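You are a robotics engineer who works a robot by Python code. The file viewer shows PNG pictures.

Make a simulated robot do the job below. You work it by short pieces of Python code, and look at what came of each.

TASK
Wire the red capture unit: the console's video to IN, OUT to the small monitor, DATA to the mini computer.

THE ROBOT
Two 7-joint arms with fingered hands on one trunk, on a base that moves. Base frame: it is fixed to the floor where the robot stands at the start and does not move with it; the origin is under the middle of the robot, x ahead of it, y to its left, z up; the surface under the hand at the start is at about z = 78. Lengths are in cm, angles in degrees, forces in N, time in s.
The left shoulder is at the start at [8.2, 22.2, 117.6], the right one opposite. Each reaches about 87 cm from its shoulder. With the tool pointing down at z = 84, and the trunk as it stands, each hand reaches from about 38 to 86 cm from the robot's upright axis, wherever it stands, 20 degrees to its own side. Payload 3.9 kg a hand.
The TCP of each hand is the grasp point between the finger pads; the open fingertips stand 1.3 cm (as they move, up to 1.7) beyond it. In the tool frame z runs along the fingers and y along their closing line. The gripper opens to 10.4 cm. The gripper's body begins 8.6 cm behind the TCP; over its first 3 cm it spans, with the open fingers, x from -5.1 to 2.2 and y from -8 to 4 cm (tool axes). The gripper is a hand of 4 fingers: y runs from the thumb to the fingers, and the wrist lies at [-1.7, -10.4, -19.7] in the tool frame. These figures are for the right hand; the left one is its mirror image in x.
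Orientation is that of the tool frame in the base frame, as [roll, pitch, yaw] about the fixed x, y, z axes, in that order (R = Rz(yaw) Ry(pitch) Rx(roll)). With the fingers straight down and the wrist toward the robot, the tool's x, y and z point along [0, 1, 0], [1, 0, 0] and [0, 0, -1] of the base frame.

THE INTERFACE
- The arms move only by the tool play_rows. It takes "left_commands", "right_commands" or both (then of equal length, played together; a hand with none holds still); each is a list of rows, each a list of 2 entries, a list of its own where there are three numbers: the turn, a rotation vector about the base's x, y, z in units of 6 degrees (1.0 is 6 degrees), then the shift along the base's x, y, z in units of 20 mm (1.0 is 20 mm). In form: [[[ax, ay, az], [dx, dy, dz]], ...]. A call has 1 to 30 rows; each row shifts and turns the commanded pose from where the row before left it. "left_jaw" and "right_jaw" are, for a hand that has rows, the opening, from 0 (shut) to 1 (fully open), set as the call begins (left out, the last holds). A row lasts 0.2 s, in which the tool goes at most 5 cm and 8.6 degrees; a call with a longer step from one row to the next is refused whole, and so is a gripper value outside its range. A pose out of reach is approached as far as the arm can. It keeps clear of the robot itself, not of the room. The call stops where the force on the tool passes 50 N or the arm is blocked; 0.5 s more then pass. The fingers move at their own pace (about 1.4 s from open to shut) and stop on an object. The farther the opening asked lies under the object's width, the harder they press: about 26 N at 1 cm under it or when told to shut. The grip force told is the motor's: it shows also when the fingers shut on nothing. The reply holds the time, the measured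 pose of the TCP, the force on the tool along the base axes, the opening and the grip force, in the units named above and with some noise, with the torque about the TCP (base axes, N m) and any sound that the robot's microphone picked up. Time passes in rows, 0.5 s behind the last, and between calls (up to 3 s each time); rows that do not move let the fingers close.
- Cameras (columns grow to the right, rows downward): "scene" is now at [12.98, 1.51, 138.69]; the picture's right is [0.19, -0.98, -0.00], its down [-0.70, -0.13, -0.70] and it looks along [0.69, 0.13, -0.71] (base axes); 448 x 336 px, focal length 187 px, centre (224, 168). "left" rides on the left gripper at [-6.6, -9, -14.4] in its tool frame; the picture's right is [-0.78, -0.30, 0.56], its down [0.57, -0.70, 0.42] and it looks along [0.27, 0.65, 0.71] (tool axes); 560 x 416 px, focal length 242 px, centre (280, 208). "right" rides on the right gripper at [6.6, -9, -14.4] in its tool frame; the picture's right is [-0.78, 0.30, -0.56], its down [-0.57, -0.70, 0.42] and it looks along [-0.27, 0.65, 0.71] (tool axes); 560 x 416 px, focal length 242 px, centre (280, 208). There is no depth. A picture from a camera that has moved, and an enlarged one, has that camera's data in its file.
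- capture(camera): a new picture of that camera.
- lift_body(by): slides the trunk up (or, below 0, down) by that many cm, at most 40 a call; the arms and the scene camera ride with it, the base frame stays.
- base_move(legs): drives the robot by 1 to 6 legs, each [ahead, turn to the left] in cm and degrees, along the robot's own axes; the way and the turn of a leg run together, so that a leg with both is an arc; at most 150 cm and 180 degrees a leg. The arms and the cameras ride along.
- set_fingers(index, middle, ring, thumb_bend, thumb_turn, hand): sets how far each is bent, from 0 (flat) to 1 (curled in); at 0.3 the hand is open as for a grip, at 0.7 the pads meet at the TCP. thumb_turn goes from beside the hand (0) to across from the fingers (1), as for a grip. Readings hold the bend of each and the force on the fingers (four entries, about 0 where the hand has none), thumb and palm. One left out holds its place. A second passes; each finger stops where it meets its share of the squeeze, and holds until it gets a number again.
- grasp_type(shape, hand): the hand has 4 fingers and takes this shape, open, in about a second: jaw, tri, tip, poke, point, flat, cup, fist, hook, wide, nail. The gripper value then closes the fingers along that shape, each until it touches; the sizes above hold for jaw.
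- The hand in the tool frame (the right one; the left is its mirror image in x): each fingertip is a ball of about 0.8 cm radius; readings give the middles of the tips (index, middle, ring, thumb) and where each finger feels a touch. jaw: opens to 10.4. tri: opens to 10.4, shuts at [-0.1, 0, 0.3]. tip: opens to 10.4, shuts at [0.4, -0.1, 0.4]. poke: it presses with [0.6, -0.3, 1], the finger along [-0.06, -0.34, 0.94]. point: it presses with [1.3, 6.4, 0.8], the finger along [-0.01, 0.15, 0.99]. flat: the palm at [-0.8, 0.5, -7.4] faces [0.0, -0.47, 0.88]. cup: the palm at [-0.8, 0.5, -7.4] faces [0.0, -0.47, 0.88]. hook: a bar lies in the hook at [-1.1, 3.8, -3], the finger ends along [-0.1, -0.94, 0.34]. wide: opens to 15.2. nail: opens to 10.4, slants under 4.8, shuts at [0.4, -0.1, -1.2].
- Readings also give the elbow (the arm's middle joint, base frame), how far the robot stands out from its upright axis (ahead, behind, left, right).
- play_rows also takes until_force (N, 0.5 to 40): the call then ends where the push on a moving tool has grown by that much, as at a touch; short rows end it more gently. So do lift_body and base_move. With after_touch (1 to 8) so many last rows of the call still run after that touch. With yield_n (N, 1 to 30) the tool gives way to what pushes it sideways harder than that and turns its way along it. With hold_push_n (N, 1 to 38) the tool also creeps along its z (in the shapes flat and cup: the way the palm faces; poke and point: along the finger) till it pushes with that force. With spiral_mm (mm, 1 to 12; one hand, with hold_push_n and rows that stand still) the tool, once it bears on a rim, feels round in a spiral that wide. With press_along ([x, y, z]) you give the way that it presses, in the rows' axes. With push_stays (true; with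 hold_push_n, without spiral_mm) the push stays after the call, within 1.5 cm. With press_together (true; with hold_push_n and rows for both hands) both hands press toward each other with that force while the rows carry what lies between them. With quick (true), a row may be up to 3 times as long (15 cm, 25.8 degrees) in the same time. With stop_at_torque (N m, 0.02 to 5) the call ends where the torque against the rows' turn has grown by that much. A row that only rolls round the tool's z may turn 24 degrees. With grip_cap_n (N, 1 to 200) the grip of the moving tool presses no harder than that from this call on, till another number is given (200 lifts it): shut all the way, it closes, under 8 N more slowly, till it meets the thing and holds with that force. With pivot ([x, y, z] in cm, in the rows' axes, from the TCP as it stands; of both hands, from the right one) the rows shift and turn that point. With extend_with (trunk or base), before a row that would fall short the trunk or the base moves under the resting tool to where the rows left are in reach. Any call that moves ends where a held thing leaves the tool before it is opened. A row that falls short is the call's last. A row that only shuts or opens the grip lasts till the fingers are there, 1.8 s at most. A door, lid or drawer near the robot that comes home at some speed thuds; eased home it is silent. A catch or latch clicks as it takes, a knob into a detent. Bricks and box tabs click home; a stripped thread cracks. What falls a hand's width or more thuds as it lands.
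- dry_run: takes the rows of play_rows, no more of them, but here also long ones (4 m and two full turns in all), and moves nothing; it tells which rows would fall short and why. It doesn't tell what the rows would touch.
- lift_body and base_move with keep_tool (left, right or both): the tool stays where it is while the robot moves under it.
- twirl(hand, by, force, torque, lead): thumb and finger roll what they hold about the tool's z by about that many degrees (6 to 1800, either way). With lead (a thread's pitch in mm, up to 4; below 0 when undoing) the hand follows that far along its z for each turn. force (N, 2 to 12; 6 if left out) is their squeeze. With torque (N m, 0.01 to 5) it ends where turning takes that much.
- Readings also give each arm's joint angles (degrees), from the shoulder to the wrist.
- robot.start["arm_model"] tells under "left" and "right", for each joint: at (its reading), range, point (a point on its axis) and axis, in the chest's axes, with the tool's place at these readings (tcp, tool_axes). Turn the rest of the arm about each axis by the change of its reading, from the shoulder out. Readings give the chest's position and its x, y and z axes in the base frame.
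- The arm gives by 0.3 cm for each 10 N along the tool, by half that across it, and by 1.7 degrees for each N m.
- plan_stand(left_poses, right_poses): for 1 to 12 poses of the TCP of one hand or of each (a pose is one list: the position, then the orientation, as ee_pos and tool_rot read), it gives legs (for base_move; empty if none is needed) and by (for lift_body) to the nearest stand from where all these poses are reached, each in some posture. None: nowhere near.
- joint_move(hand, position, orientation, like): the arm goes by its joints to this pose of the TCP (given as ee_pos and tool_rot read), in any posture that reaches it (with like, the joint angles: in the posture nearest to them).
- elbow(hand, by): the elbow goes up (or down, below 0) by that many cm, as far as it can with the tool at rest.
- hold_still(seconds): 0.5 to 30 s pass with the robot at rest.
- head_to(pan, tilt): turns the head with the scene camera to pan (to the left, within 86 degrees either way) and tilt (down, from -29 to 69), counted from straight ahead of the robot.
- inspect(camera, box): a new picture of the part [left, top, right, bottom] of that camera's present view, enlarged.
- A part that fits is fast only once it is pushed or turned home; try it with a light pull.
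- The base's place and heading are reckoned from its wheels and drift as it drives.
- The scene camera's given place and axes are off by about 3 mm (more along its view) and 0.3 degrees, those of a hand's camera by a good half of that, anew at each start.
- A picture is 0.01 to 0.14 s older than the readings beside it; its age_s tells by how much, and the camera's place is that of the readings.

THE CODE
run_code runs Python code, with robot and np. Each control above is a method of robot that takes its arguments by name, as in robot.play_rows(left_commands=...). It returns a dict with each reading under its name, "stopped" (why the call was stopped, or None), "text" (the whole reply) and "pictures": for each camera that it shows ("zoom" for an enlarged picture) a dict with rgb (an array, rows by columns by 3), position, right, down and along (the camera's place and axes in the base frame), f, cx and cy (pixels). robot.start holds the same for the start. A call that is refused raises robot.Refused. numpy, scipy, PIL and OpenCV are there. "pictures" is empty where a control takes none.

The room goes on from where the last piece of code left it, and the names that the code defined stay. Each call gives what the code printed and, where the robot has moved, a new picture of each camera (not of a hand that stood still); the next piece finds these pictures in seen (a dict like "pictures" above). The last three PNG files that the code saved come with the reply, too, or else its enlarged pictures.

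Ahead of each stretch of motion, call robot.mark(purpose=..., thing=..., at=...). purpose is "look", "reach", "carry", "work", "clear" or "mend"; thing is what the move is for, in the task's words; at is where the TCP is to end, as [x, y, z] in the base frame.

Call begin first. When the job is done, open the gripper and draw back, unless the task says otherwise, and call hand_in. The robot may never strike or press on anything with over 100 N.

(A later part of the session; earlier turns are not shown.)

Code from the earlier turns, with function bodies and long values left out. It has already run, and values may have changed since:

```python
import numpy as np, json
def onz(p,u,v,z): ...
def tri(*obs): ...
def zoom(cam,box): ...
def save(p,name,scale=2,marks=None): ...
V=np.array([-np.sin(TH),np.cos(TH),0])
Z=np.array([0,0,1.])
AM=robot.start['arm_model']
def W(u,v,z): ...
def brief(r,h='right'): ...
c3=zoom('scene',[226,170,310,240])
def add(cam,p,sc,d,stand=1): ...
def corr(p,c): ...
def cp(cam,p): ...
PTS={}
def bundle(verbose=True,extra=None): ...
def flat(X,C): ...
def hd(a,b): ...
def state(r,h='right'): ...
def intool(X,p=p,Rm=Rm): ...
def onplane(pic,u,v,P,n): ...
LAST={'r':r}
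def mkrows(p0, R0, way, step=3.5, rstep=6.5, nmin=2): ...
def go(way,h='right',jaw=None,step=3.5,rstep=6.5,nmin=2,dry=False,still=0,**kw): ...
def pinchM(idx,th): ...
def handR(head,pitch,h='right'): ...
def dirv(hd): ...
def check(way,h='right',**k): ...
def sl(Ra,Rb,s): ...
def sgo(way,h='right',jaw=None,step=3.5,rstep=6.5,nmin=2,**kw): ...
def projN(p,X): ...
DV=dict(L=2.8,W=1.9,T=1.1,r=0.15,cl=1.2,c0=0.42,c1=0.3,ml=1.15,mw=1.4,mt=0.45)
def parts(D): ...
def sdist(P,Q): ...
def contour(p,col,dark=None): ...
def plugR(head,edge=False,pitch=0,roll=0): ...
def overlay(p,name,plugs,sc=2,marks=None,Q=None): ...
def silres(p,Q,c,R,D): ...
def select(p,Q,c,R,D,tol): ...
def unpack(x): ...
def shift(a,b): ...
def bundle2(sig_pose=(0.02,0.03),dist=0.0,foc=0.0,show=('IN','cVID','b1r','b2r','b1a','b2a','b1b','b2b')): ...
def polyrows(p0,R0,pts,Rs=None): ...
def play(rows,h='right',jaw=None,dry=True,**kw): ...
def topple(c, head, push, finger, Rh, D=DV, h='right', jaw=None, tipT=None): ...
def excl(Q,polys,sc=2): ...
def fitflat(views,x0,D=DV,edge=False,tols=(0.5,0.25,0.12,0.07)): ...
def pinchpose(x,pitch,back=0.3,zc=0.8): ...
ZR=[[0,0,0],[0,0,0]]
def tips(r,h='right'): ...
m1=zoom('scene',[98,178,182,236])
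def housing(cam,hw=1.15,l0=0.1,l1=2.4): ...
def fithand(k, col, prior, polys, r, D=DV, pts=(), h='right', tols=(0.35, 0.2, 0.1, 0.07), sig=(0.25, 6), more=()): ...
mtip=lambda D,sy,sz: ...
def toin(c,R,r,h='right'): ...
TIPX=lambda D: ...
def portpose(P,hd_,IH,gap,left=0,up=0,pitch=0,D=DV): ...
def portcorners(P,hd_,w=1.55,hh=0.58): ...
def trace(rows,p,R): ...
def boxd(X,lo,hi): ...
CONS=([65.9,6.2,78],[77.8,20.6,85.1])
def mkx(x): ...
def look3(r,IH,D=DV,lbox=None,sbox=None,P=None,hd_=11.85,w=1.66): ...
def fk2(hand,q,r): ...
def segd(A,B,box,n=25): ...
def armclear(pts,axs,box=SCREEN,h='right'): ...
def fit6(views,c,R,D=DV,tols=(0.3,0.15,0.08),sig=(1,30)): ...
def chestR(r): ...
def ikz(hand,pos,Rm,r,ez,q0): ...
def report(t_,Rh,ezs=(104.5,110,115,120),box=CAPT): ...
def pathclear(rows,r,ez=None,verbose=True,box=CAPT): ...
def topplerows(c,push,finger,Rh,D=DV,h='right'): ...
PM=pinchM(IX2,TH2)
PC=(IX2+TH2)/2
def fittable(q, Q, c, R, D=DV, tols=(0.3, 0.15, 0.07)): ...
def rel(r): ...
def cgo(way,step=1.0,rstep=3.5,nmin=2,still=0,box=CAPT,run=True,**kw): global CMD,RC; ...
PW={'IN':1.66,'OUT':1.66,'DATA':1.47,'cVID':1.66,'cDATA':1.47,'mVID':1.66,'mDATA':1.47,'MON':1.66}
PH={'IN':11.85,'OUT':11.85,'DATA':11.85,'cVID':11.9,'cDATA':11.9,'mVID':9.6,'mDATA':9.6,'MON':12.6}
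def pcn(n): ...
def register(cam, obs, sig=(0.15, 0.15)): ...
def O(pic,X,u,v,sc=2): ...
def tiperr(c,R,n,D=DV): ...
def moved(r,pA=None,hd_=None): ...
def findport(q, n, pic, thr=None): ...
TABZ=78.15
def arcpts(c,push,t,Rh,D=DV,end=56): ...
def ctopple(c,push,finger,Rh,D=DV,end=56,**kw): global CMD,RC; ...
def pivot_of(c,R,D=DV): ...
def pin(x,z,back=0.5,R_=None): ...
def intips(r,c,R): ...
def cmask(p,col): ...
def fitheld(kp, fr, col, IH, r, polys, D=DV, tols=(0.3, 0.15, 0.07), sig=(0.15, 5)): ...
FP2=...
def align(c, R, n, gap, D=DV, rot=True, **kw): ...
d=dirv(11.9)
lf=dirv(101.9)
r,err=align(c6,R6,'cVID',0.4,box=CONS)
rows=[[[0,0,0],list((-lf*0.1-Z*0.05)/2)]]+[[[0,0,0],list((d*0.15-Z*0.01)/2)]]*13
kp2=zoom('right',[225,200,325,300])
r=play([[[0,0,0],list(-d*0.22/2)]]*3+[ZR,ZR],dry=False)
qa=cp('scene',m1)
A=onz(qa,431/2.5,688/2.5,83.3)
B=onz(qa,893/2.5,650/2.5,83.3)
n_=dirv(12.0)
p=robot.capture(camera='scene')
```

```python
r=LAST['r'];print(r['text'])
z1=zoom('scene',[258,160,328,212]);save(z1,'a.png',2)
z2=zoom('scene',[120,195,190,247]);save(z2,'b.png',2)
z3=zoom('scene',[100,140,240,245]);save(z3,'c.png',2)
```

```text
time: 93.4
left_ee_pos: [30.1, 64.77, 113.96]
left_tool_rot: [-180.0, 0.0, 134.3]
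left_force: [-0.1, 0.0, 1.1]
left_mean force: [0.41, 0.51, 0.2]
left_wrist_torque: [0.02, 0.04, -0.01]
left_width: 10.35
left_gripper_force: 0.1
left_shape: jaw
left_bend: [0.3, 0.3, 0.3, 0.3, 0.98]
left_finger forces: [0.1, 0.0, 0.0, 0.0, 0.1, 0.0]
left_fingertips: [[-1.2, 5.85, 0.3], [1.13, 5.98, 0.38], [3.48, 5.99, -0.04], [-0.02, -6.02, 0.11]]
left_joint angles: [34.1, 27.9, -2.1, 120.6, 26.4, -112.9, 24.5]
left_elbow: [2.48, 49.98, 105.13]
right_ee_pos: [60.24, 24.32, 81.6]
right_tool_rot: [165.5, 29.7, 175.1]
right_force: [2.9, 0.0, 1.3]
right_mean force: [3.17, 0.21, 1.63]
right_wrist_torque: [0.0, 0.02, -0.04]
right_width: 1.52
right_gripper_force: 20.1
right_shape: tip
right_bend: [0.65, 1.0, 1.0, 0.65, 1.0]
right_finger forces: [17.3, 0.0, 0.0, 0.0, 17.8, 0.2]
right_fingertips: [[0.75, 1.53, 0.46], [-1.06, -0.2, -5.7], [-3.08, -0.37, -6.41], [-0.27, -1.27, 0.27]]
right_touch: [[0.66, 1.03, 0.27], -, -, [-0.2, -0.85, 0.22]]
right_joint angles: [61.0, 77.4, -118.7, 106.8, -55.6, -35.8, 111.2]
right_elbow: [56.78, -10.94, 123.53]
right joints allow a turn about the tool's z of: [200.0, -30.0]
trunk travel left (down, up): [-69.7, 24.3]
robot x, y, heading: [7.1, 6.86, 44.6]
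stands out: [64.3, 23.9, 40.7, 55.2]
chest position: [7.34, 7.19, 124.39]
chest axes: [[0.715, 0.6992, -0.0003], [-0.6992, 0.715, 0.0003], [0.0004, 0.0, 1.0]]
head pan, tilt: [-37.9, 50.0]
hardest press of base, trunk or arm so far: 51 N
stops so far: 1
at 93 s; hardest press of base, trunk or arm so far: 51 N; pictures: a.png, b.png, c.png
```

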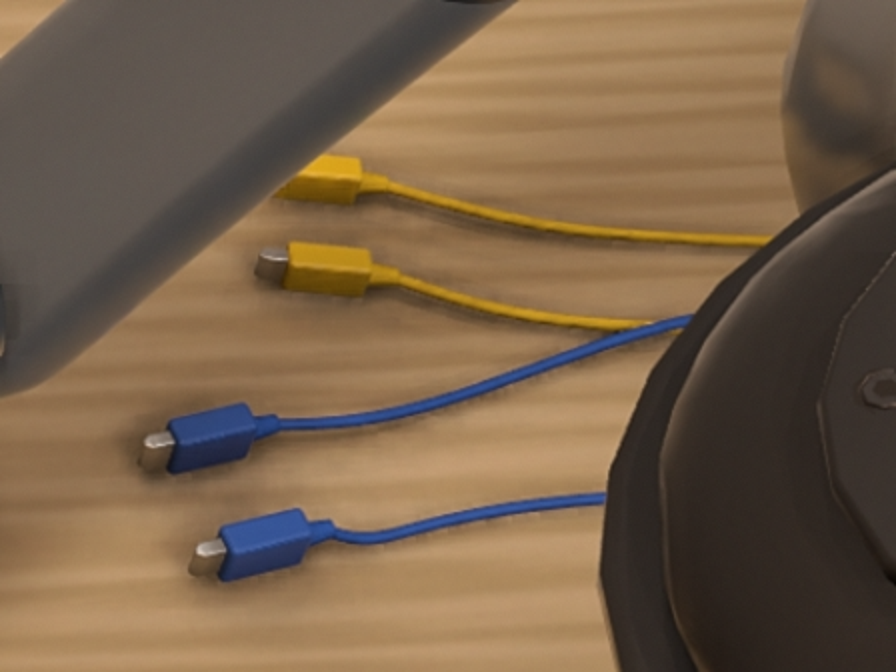

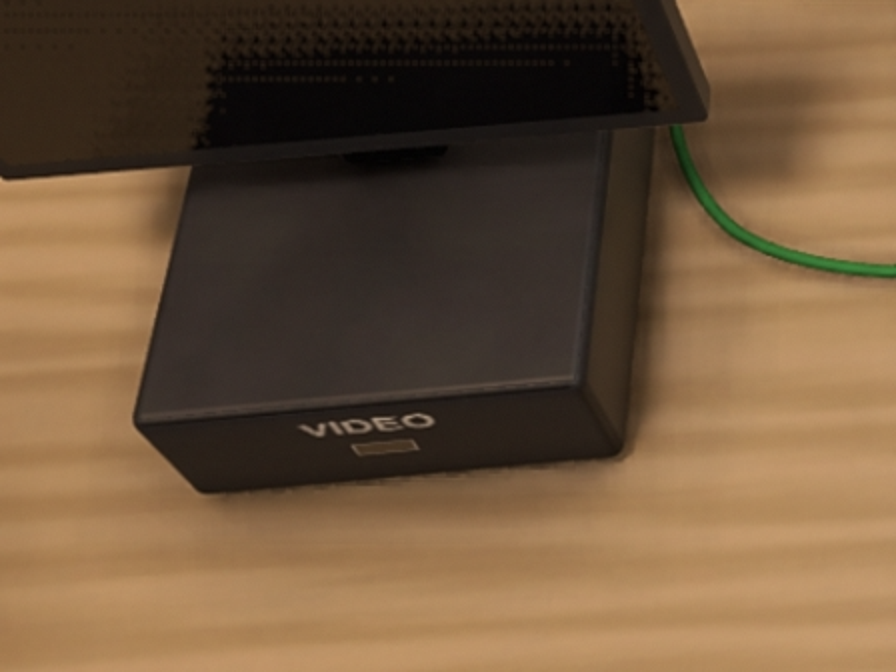

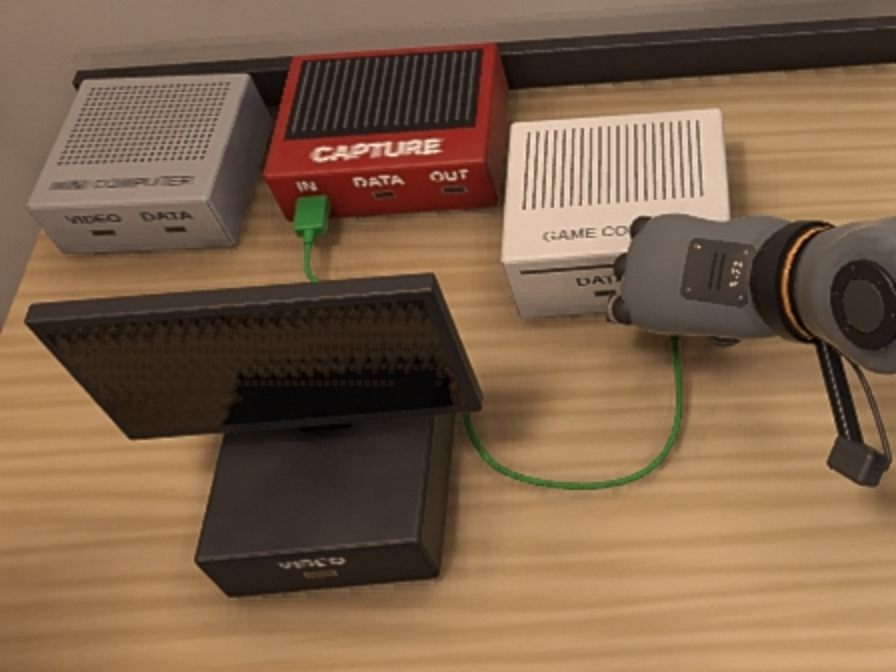

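```python
q1=cp('scene',z1);Qb=contour(z1,'blue')
xb2,(cb2,Rb2,_)=fitflat([(q1,Qb)],[58.10,-5.51,111],DV,edge=True)
xb1,(cb1,Rb1,_)=fitflat([(q1,Qb)],[61.83,-4.10,111],DV,edge=True)
PTS['MON']=np.array([40.93,40.62,80.8]);PH['MON']=11.9
q2=cp('scene',z2);save(q2,'b.png',2,marks=pcn('MON'))
overlay(q1,'a.png',[(cb2,Rb2,DV),(cb1,Rb1,DV)])
print(AM['right']['range'])
MONB=([49.4,24.6,78],[60.2,36.2,83.3])
stand=[7.34,7.19,44.4,124.39]
q0=np.array(r['right_joint angles'])
for pit in (15,22,28):
    Rh=handR(111,pit);t_=np.array([57,-6,79.5])
    for ez in (100,108,116,124,130):
        q,e=ikz('right',t_,Rh,r,ez,q0);print(pit,ez,q.round(0),round(e,2),fk2('right',q,r)[0][3].round(0))
    Rh=handR(11.9,pit);t_=PTS['MON']-dirv(11.9)*1.8+Z*0.7
    report(t_,Rh,box=MONB)
```

```text
fit [ 58.03  -5.58 109.94] sd 0.040 47
fit [ 61.92  -4.23 110.18] sd 0.032 35
[[-66.0, 170.0], [-23.0, 147.0], [-147.0, 147.0], [2.0, 144.0], [-164.0, 164.0], [-115.0, 115.0], [-172.0, 172.0]]
15 100 [ -16.   47.   13.   78. -107.  115.   10.] 0.01 [ 40. -23. 105.]
15 108 [-17.  54.   6.  78. -98. 109.  12.] 0.0 [ 41. -24. 108.]
15 116 [-14.  75. -20.  78. -73.  91.  10.] 0.0 [ 46. -25. 116.]
15 124 [ 20.  93. -76.  83. -46.  73.   1.] 0.0 [ 51. -21. 124.]
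15 130 [  75.   88. -147.   86.  -24.   63.  -13.] 0.0 [ 55. -15. 129.]
cam 18.7 knuckle 1.3 | ez 104(e0.0): [14.8 19.1  8. ] ez 110(e0.0): [13.5 17.3  8.7] ez 115(e0.0): [12.2 15.6  9.3] ez 120(e0.0): [11.  13.8  9.6] 
22 100 [ -16.   47.   13.   74. -103.  115.    4.] 0.01 [ 40. -23. 106.]
22 108 [-17.  54.   6.  74. -94. 109.   5.] 0.0 [ 41. -24. 108.]
22 116 [-14.  76. -22.  75. -67.  91.   2.] 0.0 [ 46. -25. 116.]
22 124 [ 24.  93. -84.  80. -38.  74. -10.] 0.0 [ 52. -21. 124.]
22 130 [  71.   88. -147.   83.  -17.   66.  -23.] 0.0 [ 55. -15. 128.]
cam 20.1 knuckle 1.6 | ez 104(e0.0): [16.  19.9 10.4] ez 110(e0.0): [14.4 18.1 11. ] ez 115(e0.0): [13.  16.5 11.6] ez 120(e0.0): [11.8 14.9 11.6] 
28 100 [-16.  48.  12.  70. -98. 115.  -1.] 0.01 [ 40. -23. 106.]
28 108 [-17.  54.   5.  70. -90. 110.  -1.] 0.0 [ 41. -24. 108.]
28 116 [-13.  76. -25.  72. -61.  92.  -5.] 0.0 [ 46. -25. 116.]
28 124 [ 30.  92. -95.  78. -30.  76. -19.] 0.0 [ 52. -20. 124.]
28 130 [  69.   86. -147.   80.  -11.   70.  -31.] 0.01 [ 55. -15. 127.]
cam 21.1 knuckle 1.9 | ez 104(e0.0): [16.8 20.5 12.3] ez 110(e0.0): [15.  18.8 13. ] ez 115(e0.0): [13.4 17.3 13.5] ez 120(e0.0): [12.2 15.7 13.3]
at 93 s; hardest press of base, trunk or arm so far: 51 N; pictures: b.png, a.png
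```

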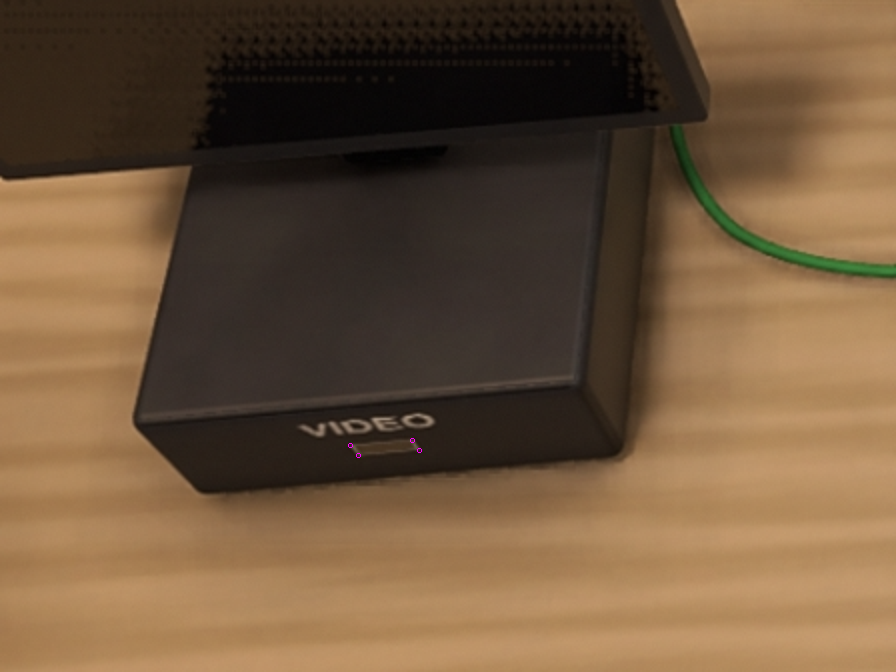

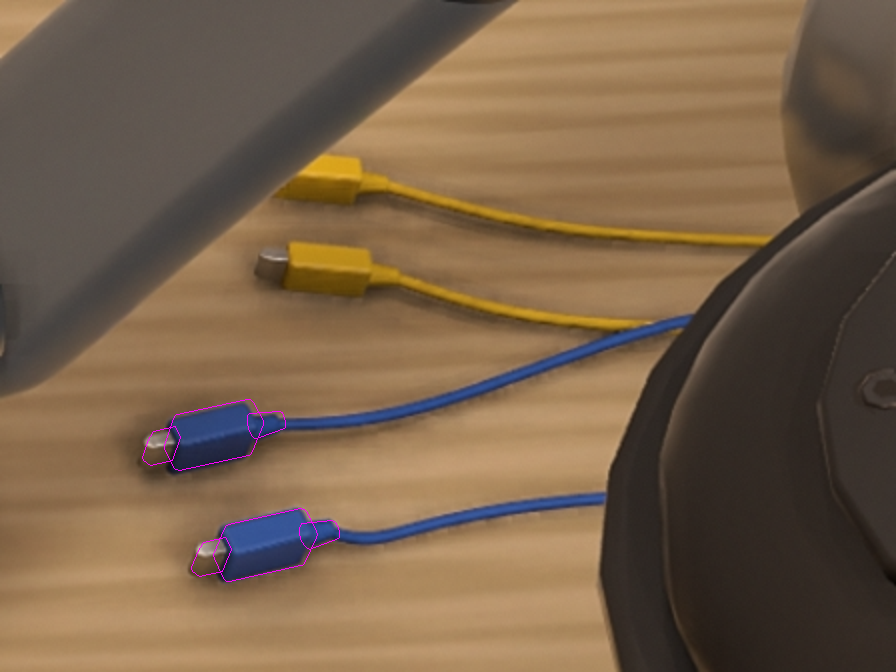

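```python
r=LAST['r'];CMD,RC=state(r)
robot.mark(purpose='clear',thing="console's video plug",at=list(CMD-RC[:,2]*4))
r=play([[[0,0,0],list(dirv(11.9)*0.1)],ZR],jaw=0.4)
print(r['right_fingertips'])
CMD,RC=state(r)
Rh=handR(110,22);push=dirv(200)
t=np.array(r['right_fingertips'][3]);pts=arcpts(cb2,push,t,Rh)
hov=pts[0]+Z*3.0
way=[(CMD-RC[:,2]*4,RC),(W(59,0,87.5),sl(RC,Rh,0.35)),(hov+Z*2.5+V*3,sl(RC,Rh,0.92)),(hov,Rh)]
o=cgo(way,step=3.2,rstep=6.5,box=CONS,run=False);print(o.round(1))
rows=mkrows(CMD,RC,way,3.2,6.5);print(robot.dry_run(right_commands=rows)['text'])
if o[:,[3,5,6,7]].min()>2:
    robot.mark(purpose='reach',thing='blue video cable, near plug',at=list(hov))
    r=cgo(way,step=3.2,rstep=6.5,box=CONS)
    print(r['right_joint angles'],r['right_elbow'])
```

```text
t 94.3 stopped None pos [60.23, 24.32, 81.56] rot [165.7, 29.4, 175.4] F [0.4, -0.8, 0.0] T [0.01, 0.05, 0.02] w 2.29 g 0.0
[[0.85, 1.84, 0.35], [-1.06, -0.2, -5.7], [-3.08, -0.37, -6.41], [-0.27, -1.69, 0.28]]
min cam,knuckle,forearm,disc,wrist [19.3   1.89 24.1  28.21 16.37] 19
[[ 63.5  10.1  82.6  19.3   1.9  24.1  28.2  16.4]
 [ 62.2   9.9  84.6  20.    4.1  24.3  28.2  17.1]
 [ 61.6   9.   85.6  21.9   5.2  25.8  29.6  18.9]
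 [ 61.1   7.4  86.3  24.4   6.   27.7  31.4  21.3]
 [ 60.5   5.6  86.9  27.2   6.9  27.5  29.3  25.1]
 [ 59.9   3.5  87.2  30.2   8.   29.5  31.   27.8]
 [ 59.4   1.4  87.4  33.    9.1  31.   32.2  29.7]
 [ 58.9  -0.4  87.5  35.4  10.   32.1  32.9  31.2]
 [ 58.5  -2.1  87.5  37.6  11.   33.4  33.8  32.7]
 [ 58.1  -3.8  87.4  39.6  12.1  34.8  34.9  34.4]
 [ 57.7  -5.4  87.3  41.5  13.3  36.2  36.1  36.1]
 [ 57.3  -7.   87.1  43.   14.6  37.4  37.2  37.6]
 [ 56.9  -8.6  86.8  44.4  15.9  38.2  37.9  38.5]
 [ 56.5 -10.3  86.5  45.6  17.2  39.1  38.6  39.5]
 [ 56.  -12.1  86.2  46.8  18.6  40.3  39.9  41. ]
 [ 55.6 -13.9  85.7  47.9  20.3  41.3  41.6  42.7]
 [ 55.2 -15.9  85.1  49.   22.   41.8  43.4  44.7]
 [ 55.2 -17.7  83.6  50.1  23.3  41.5  44.8  46.3]
 [ 55.2 -18.5  82.8  50.6  24.   41.1  45.4  47. ]]
every row is in reach
right fingertips at the last pose, as now bent (base frame): [[55.4, -6.8, 82.4], [59.0, -6.4, 88.0], [59.1, -4.9, 89.4], [60.6, -5.0, 82.4]]
min cam,knuckle,forearm,disc,wrist [19.3   1.89 24.1  28.21 16.37] 19
t 100.2 stopped None pos [58.08, -5.81, 82.96] rot [173.4, 21.1, -83.5] F [0.6, -0.2, 0.7] T [-0.02, 0.0, -0.02] w 4.17 g 0.0
[-15.5, 79.6, -19.9, 77.4, -62.6, 92.4, 4.1] [46.33, -25.32, 118.39]
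at 100 s; hardest press of base, trunk or arm so far: 51 N; pictures: scene, right
```

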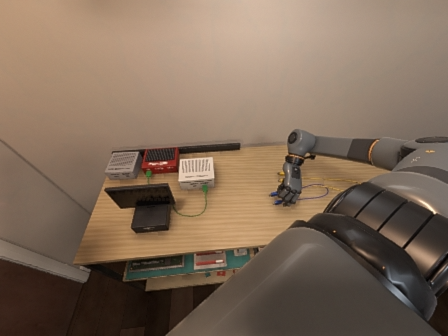

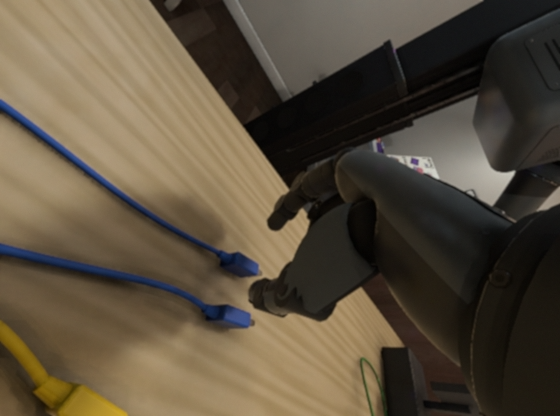

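```python
kp=zoom('right',[190,235,320,340]);qk=cp('right',kp);Qk=contour(kp,'blue')
zs=zoom('scene',[262,160,362,235]);save(zs,'s.png',2)
xb2,(cb2,Rb2,_)=fitflat([(q1,Qb),(qk,Qk)],xb2,DV,edge=True)
xb1,(cb1,Rb1,_)=fitflat([(q1,Qb),(qk,Qk)],xb1,DV,edge=True)
overlay(qk,'a.png',[(cb2,Rb2,DV),(cb1,Rb1,DV)])
ky=zoom('right',[0,310,140,415]);save(ky,'y.png',2)
tips(r)
```

```text
fit [ 58.18  -5.49 110.98] sd 0.034 235
fit [ 61.9   -4.12 110.7 ] sd 0.026 239
tips [array([55.33, -6.96, 82.58]), array([60.89, -5.27, 82.44])] [0.1, 0.0, 0.0, 0.0, 0.1, 0.0] [[0.91, 2.84, 0.39], [-1.11, -0.36, -4.59], [-3.05, -0.71, -5.38], [-0.02, -2.9, 0.23]]
at 100 s; hardest press of base, trunk or arm so far: 51 N; pictures: s.png, a.png, y.png
```

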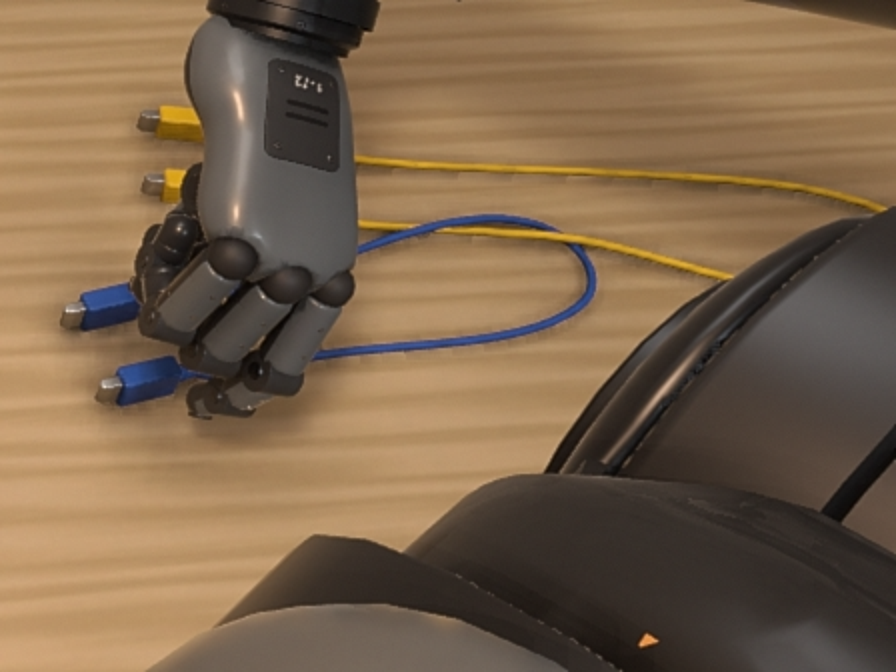

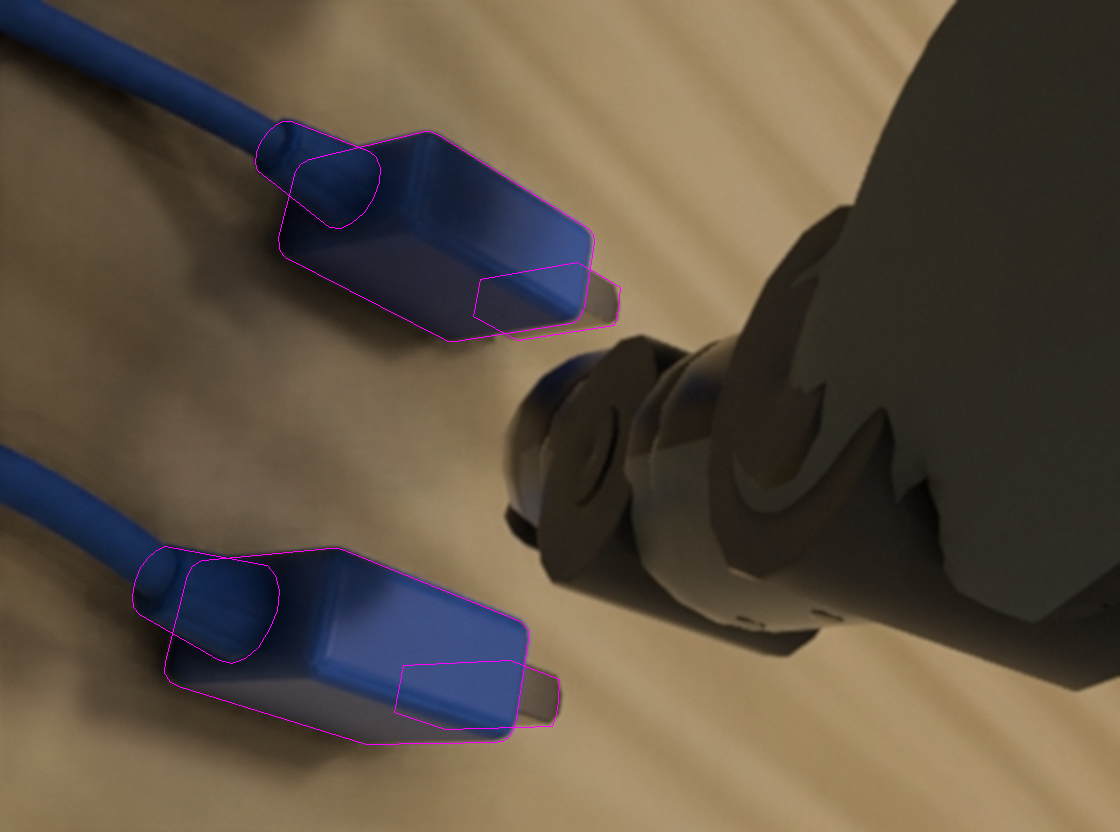

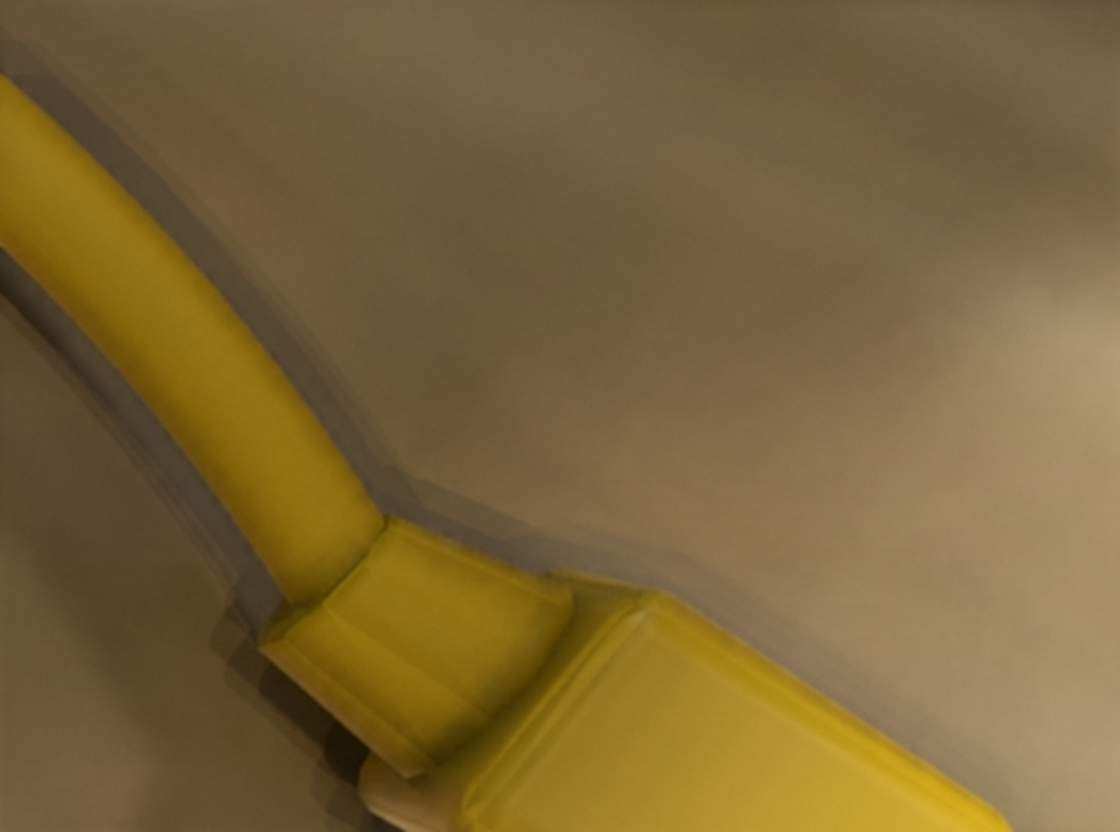

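```python
Rh=handR(111,22);push=dirv(201)
r=ctopple(cb2-dirv(111)*0.1,push,3,Rh,end=60,thing='blue video cable, near plug')
tips(r)
kp=zoom('right',[200,200,330,320]);qk=cp('right',kp);Qk=contour(kp,'blue')
c0=np.array([*(cb2+push*1.5)[:2],TABZ+0.53])
overlay(qk,'a.png',[(c0,plugR(111),DV)])
```

```text
[50.18 43.29 48.47 53.67 39.05]
t 102.5 stopped None pos [54.6, -6.49, 81.03] rot [173.5, 21.0, -82.7] F [-0.1, 0.0, 0.0] T [-0.02, 0.01, -0.02] w 4.17 g 0.0
tips [array([51.86, -7.67, 80.64]), array([57.4 , -5.91, 80.52])] [0.0, 0.1, 0.0, 0.0, 0.1, 0.1] [[0.91, 2.84, 0.39], [-1.11, -0.36, -4.59], [-3.05, -0.71, -5.38], [-0.02, -2.9, 0.23]]
at 103 s; hardest press of base, trunk or arm so far: 51 N; pictures: scene, right, a.png
```

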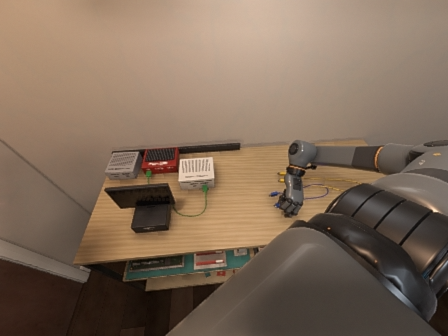

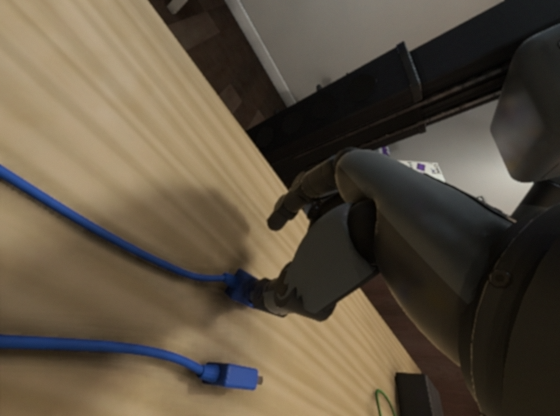

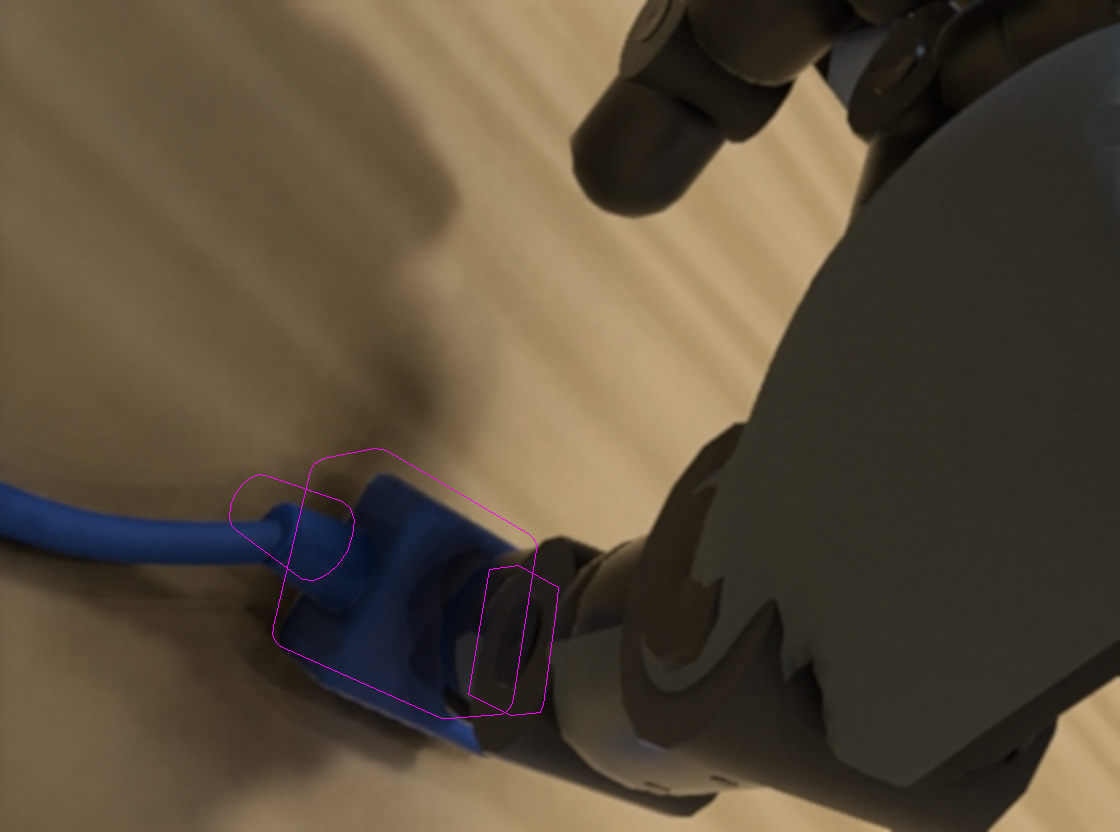

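```python
THM=[[(440,560),(500,555),(560,520),(700,420),(1120,420),(1120,832),(500,832),(485,745),(440,700)]]
Qk2=excl(Qk,THM)
best=None
for ro in (0,-15,-30,15,30):
    c1,R1=fittable(qk,Qk2,c0+dirv(111)*0.2-push*0.2,plugR(111,roll=ro))
c1,R1=fittable(qk,Qk2,c0+dirv(111)*0.2-push*0.2,plugR(111,roll=20))
overlay(qk,'a.png',[(c1,R1,DV)],Q=Qk2);intips(r,c1,R1)
zs=zoom('scene',[262,185,312,222]);overlay(cp('scene',zs),'s.png',[(c1,R1,DV)])
```

```text
fit [ 57.05  -5.83 110.87  28.28] sd 0.027 190
fit [ 57.07  -5.86 110.73 -24.95] sd 0.022 150
fit [ 57.06  -5.84 110.6  -25.09] sd 0.018 146
fit [ 57.05  -5.82 110.91  28.25] sd 0.028 190
fit [ 57.05  -5.82 110.92  28.25] sd 0.028 190
fit [ 57.05  -5.82 110.94  28.23] sd 0.028 190
tips in plug [array([ 0.13,  5.59, -1.23]), array([-0.21,  0.41,  1.41])] touch []
at 103 s; hardest press of base, trunk or arm so far: 51 N; pictures: a.png, s.png
```

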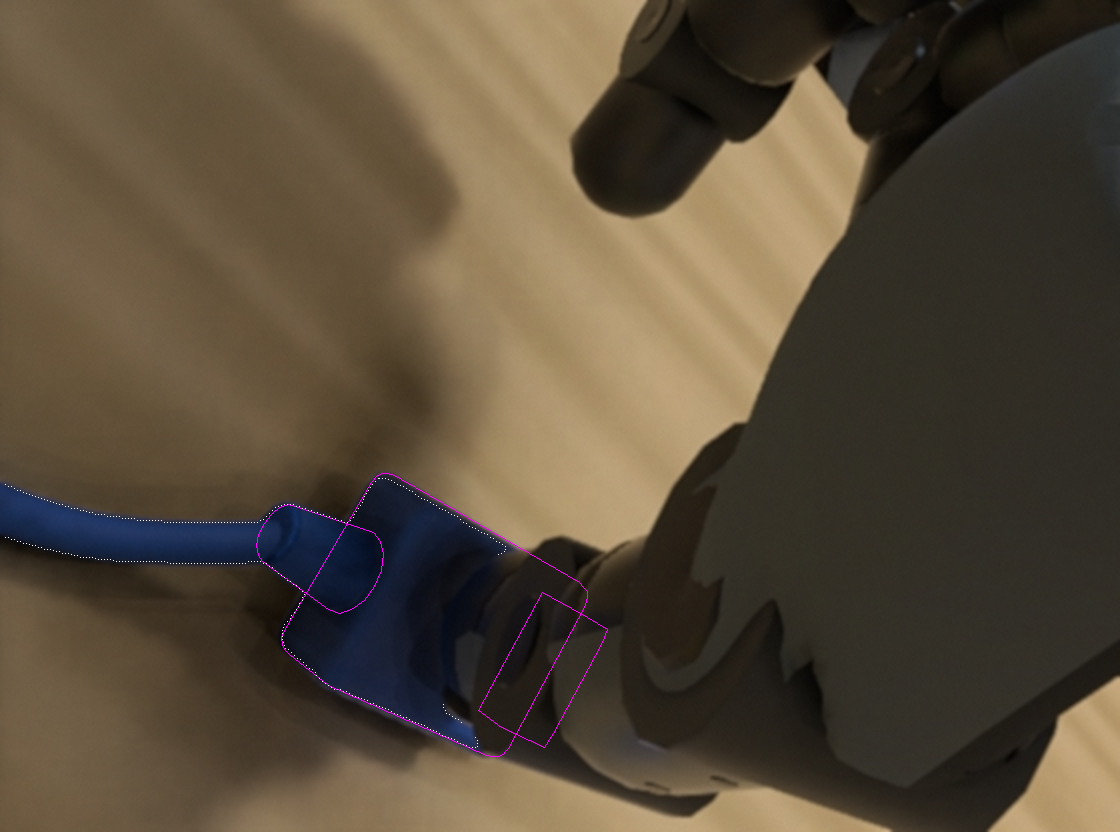

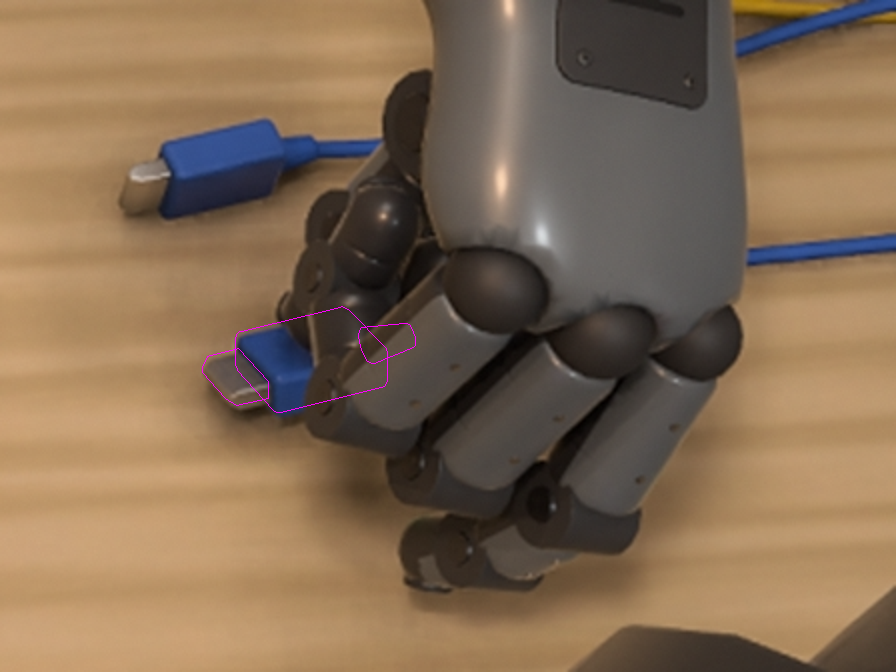

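```python
hb=110.9;d=dirv(hb);lf=dirv(hb+90)
pv=pivot_of(c1,R1);cf=pv+lf*0.975;cf[2]=TABZ+0.53
Rh=handR(hb,22);p,Rm=state(r)
tg=np.array([*(cf-d*0.4-lf*0.03)[:2],TABZ+2.1])-Rh@PC
print('shift',(tg-p)@d,(tg-p)@lf,(tg-p)[2],'cmd err',CMD-p)
goal=CMD+(tg-p)
rows=polyrows(CMD,RC,[CMD+(goal-CMD)*s for s in (0.25,0.5,0.75,1)],[sl(RC,Rh,s) for s in (0.25,0.5,0.75,1)])
robot.mark(purpose='reach',thing='blue video cable, near plug',at=list(tg-Z*1.15))
r=play(rows,jaw=0.10);CMD,RC=goal,Rh
tips(r)
kp=zoom('right',[225,200,325,300]);qk=cp('right',kp);Qk=excl(contour(kp,'blue'),FP2)
c2,R2=fittable(qk,Qk,c1,R1);intips(r,c2,R2)
overlay(qk,'a.png',[(c2,R2,DV)],Q=Qk)
```

```text
shift -0.40904067848631376 -2.185280297340341 -0.277763389914071 cmd err [ 0.02  0.02 -0.07]
t 103.8 stopped None pos [56.8, -6.2, 80.83] rot [173.4, 20.9, -82.7] F [-1.4, -0.5, 2.6] T [-0.04, 0.01, 0.01] w 1.1 g 4.9
tips [array([56.67, -6.85, 80.65]), array([57.1 , -6.11, 80.93])] [0.1, 0.0, 0.1, 0.0, 0.0, 0.1] [[0.65, 0.22, -0.03], [-1.12, -0.3, -4.89], [-3.02, -0.65, -5.74], [-0.08, -0.3, -0.11]]
fit [ 57.02  -5.64 112.07  35.33] sd 0.026 172
tips in plug [array([-0.99,  1.51,  0.77]), array([-0.47,  1.11,  1.4 ])] touch []
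at 104 s; hardest press of base, trunk or arm so far: 51 N; pictures: scene, right, a.png
```

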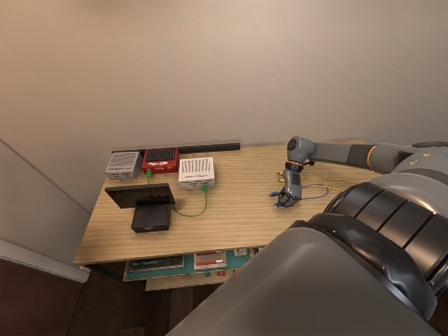

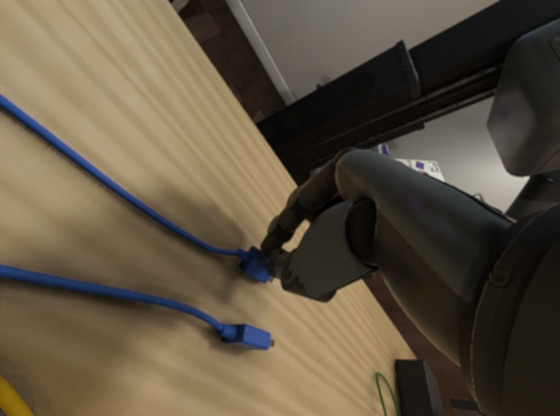

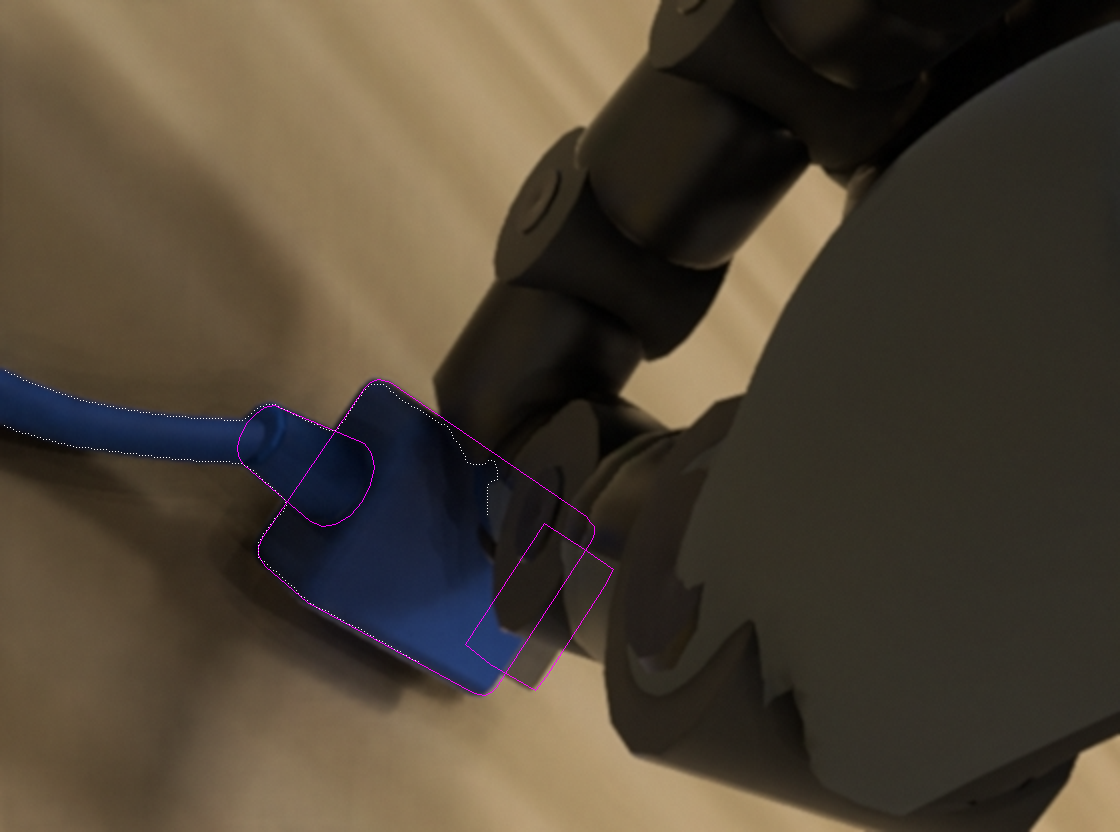

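```python
print(r['text'])
zs=zoom('scene',[262,185,312,222]);overlay(cp('scene',zs),'s.png',[(c2,R2,DV)])
kp=zoom('right',[225,200,325,300]);qk=cp('right',kp);p,Rm=state(r)
overlay(qk,'a.png',[],marks=[p+Rm@np.array(r['right_fingertips'][i]) for i in (0,3)])
```

```text
time: 103.8
left_ee_pos: [29.87, 64.73, 114.12]
left_tool_rot: [-180.0, 0.0, 134.3]
left_force: [0.9, -0.2, -0.1]
left_wrist_torque: [0.0, 0.01, 0.01]
left_width: 10.35
left_gripper_force: 0.1
left_shape: jaw
left_bend: [0.3, 0.3, 0.3, 0.3, 0.98]
left_finger forces: [0.0, 0.0, 0.1, 0.0, 0.0, 0.0]
left_fingertips: [[-1.2, 5.85, 0.3], [1.13, 5.98, 0.38], [3.48, 5.99, -0.04], [-0.02, -6.02, 0.11]]
left_joint angles: [33.8, 27.8, -2.1, 120.6, 26.2, -112.7, 24.5]
left_elbow: [2.79, 49.74, 105.48]
right_ee_pos: [56.8, -6.2, 80.83]
right_tool_rot: [173.4, 20.9, -82.7]
right_force: [-1.4, -0.5, 2.6]
right_wrist_torque: [-0.04, 0.01, 0.01]
right_width: 1.1
right_gripper_force: 4.9
right_shape: tip
right_bend: [0.72, 0.95, 0.97, 0.76, 1.0]
right_finger forces: [0.1, 0.0, 0.1, 0.0, 0.0, 0.1]
right_fingertips: [[0.65, 0.22, -0.03], [-1.12, -0.3, -4.89], [-3.02, -0.65, -5.74], [-0.08, -0.3, -0.11]]
right_joint angles: [-15.6, 78.0, -21.9, 77.0, -64.3, 90.6, 2.6]
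right_elbow: [46.25, -25.41, 117.76]
right joints allow a turn about the tool's z of: [160.0, -150.0]
trunk travel left (down, up): [-69.7, 24.3]
robot x, y, heading: [7.09, 6.85, 44.6]
stands out: [64.3, 23.9, 40.8, 65.8]
chest position: [7.21, 7.2, 124.64]
chest axes: [[0.715, 0.6992, 0.0003], [-0.6992, 0.715, -0.0005], [-0.0006, 0.0002, 1.0]]
head pan, tilt: [-37.9, 50.0]
hardest press of base, trunk or arm so far: 51 N
stops so far: 1
at 104 s; hardest press of base, trunk or arm so far: 51 N; pictures: s.png, a.png
```

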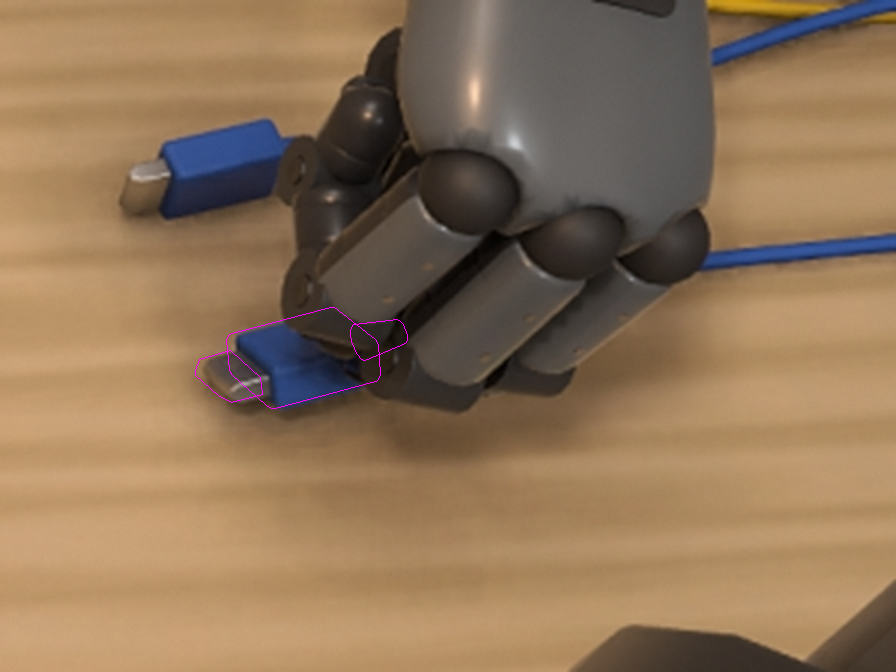

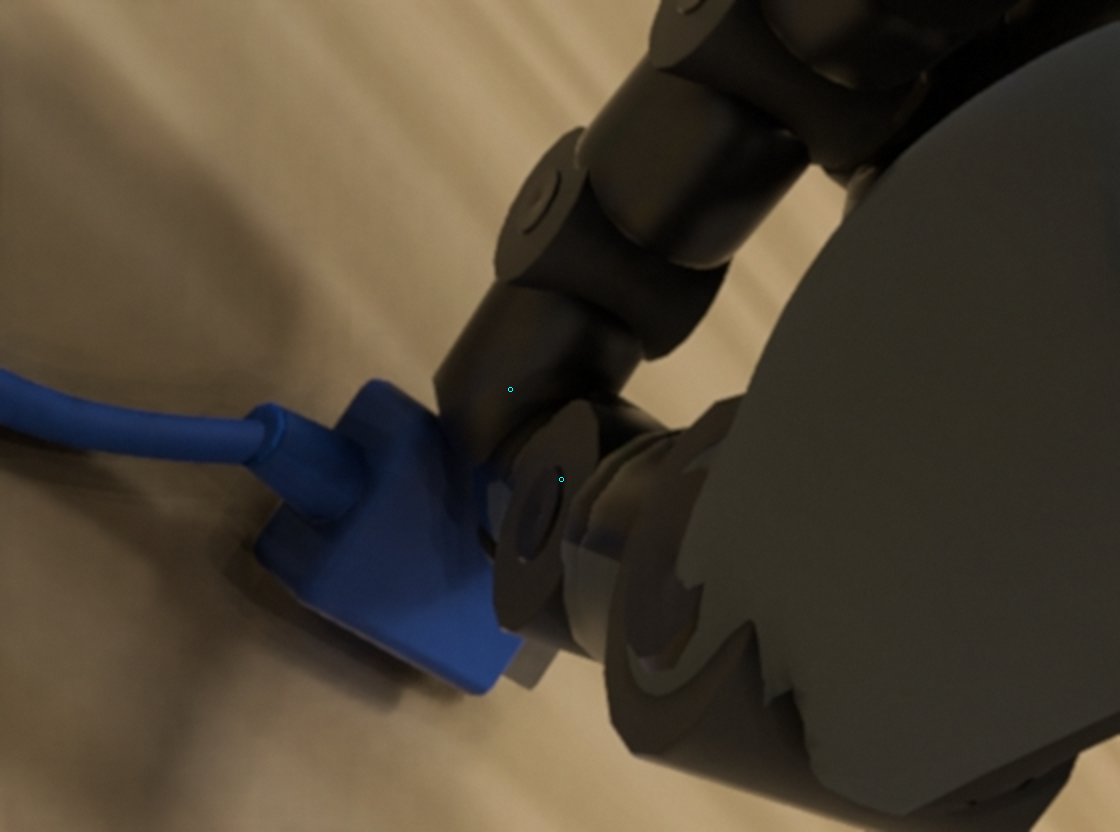

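```python
pv=pivot_of(c2,R2);cf=pv+lf*0.975;cf[2]=TABZ+0.53
p,Rm=state(r)
tg=np.array([*(cf-d*0.4+lf*0.2)[:2],TABZ+1.65])-Rh@PC
print('shift',(tg-p)@d,(tg-p)@lf,(tg-p)[2],'cmd err',CMD-p)
goal=CMD+(tg-p);dl=goal-CMD
rows=polyrows(CMD,RC,[CMD+dl*[s,s,w] for s,w in ((0.4,0),(0.8,0.1),(1,0.4),(1,0.7),(1,1))])
robot.mark(purpose='reach',thing='blue video cable, near plug',at=list(tg-Z*0.7))
r=play(rows+[ZR],jaw=0.135);CMD=goal
tips(r);print(r['right_bend'])
kp=zoom('right',[225,200,325,300]);qk=cp('right',kp);Qk=excl(contour(kp,'blue'),FP2)
c3,R3=fittable(qk,Qk,cf,plugR(hb,roll=8));intips(r,c3,R3)
overlay(qk,'a.png',[(c3,R3,DV)],Q=Qk)
```

```text
shift 0.2945632157341133 0.2836153341787417 -0.5277633899140568 cmd err [ 0.01  0.12 -0.15]
t 105.2 stopped None pos [56.37, -5.95, 80.24] rot [173.5, 21.0, -82.7] F [0.5, -0.1, 2.4] T [0.01, -0.05, 0.01] w 1.28 g 0.1
tips [array([55.08, -6.8 , 79.7 ]), array([57.79, -5.54, 79.86])] [0.1, 0.0, 0.0, 0.0, 2.9, 0.0] [[0.83, 1.35, 0.41], [-1.15, -0.3, -4.56], [-3.0, -0.69, -5.39], [-0.07, -1.5, 0.27]]
[0.65, 0.93, 0.95, 0.65, 1.0]
fit [ 56.94  -6.06 118.5   17.82] sd 0.032 123
tips in plug [array([0.23, 2.12, 0.11]), array([ 0.04, -0.67,  1.16])] touch [array([-0.09, -0.76,  0.4 ])]
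at 105 s; hardest press of base, trunk or arm so far: 51 N; pictures: scene, right, a.png
```

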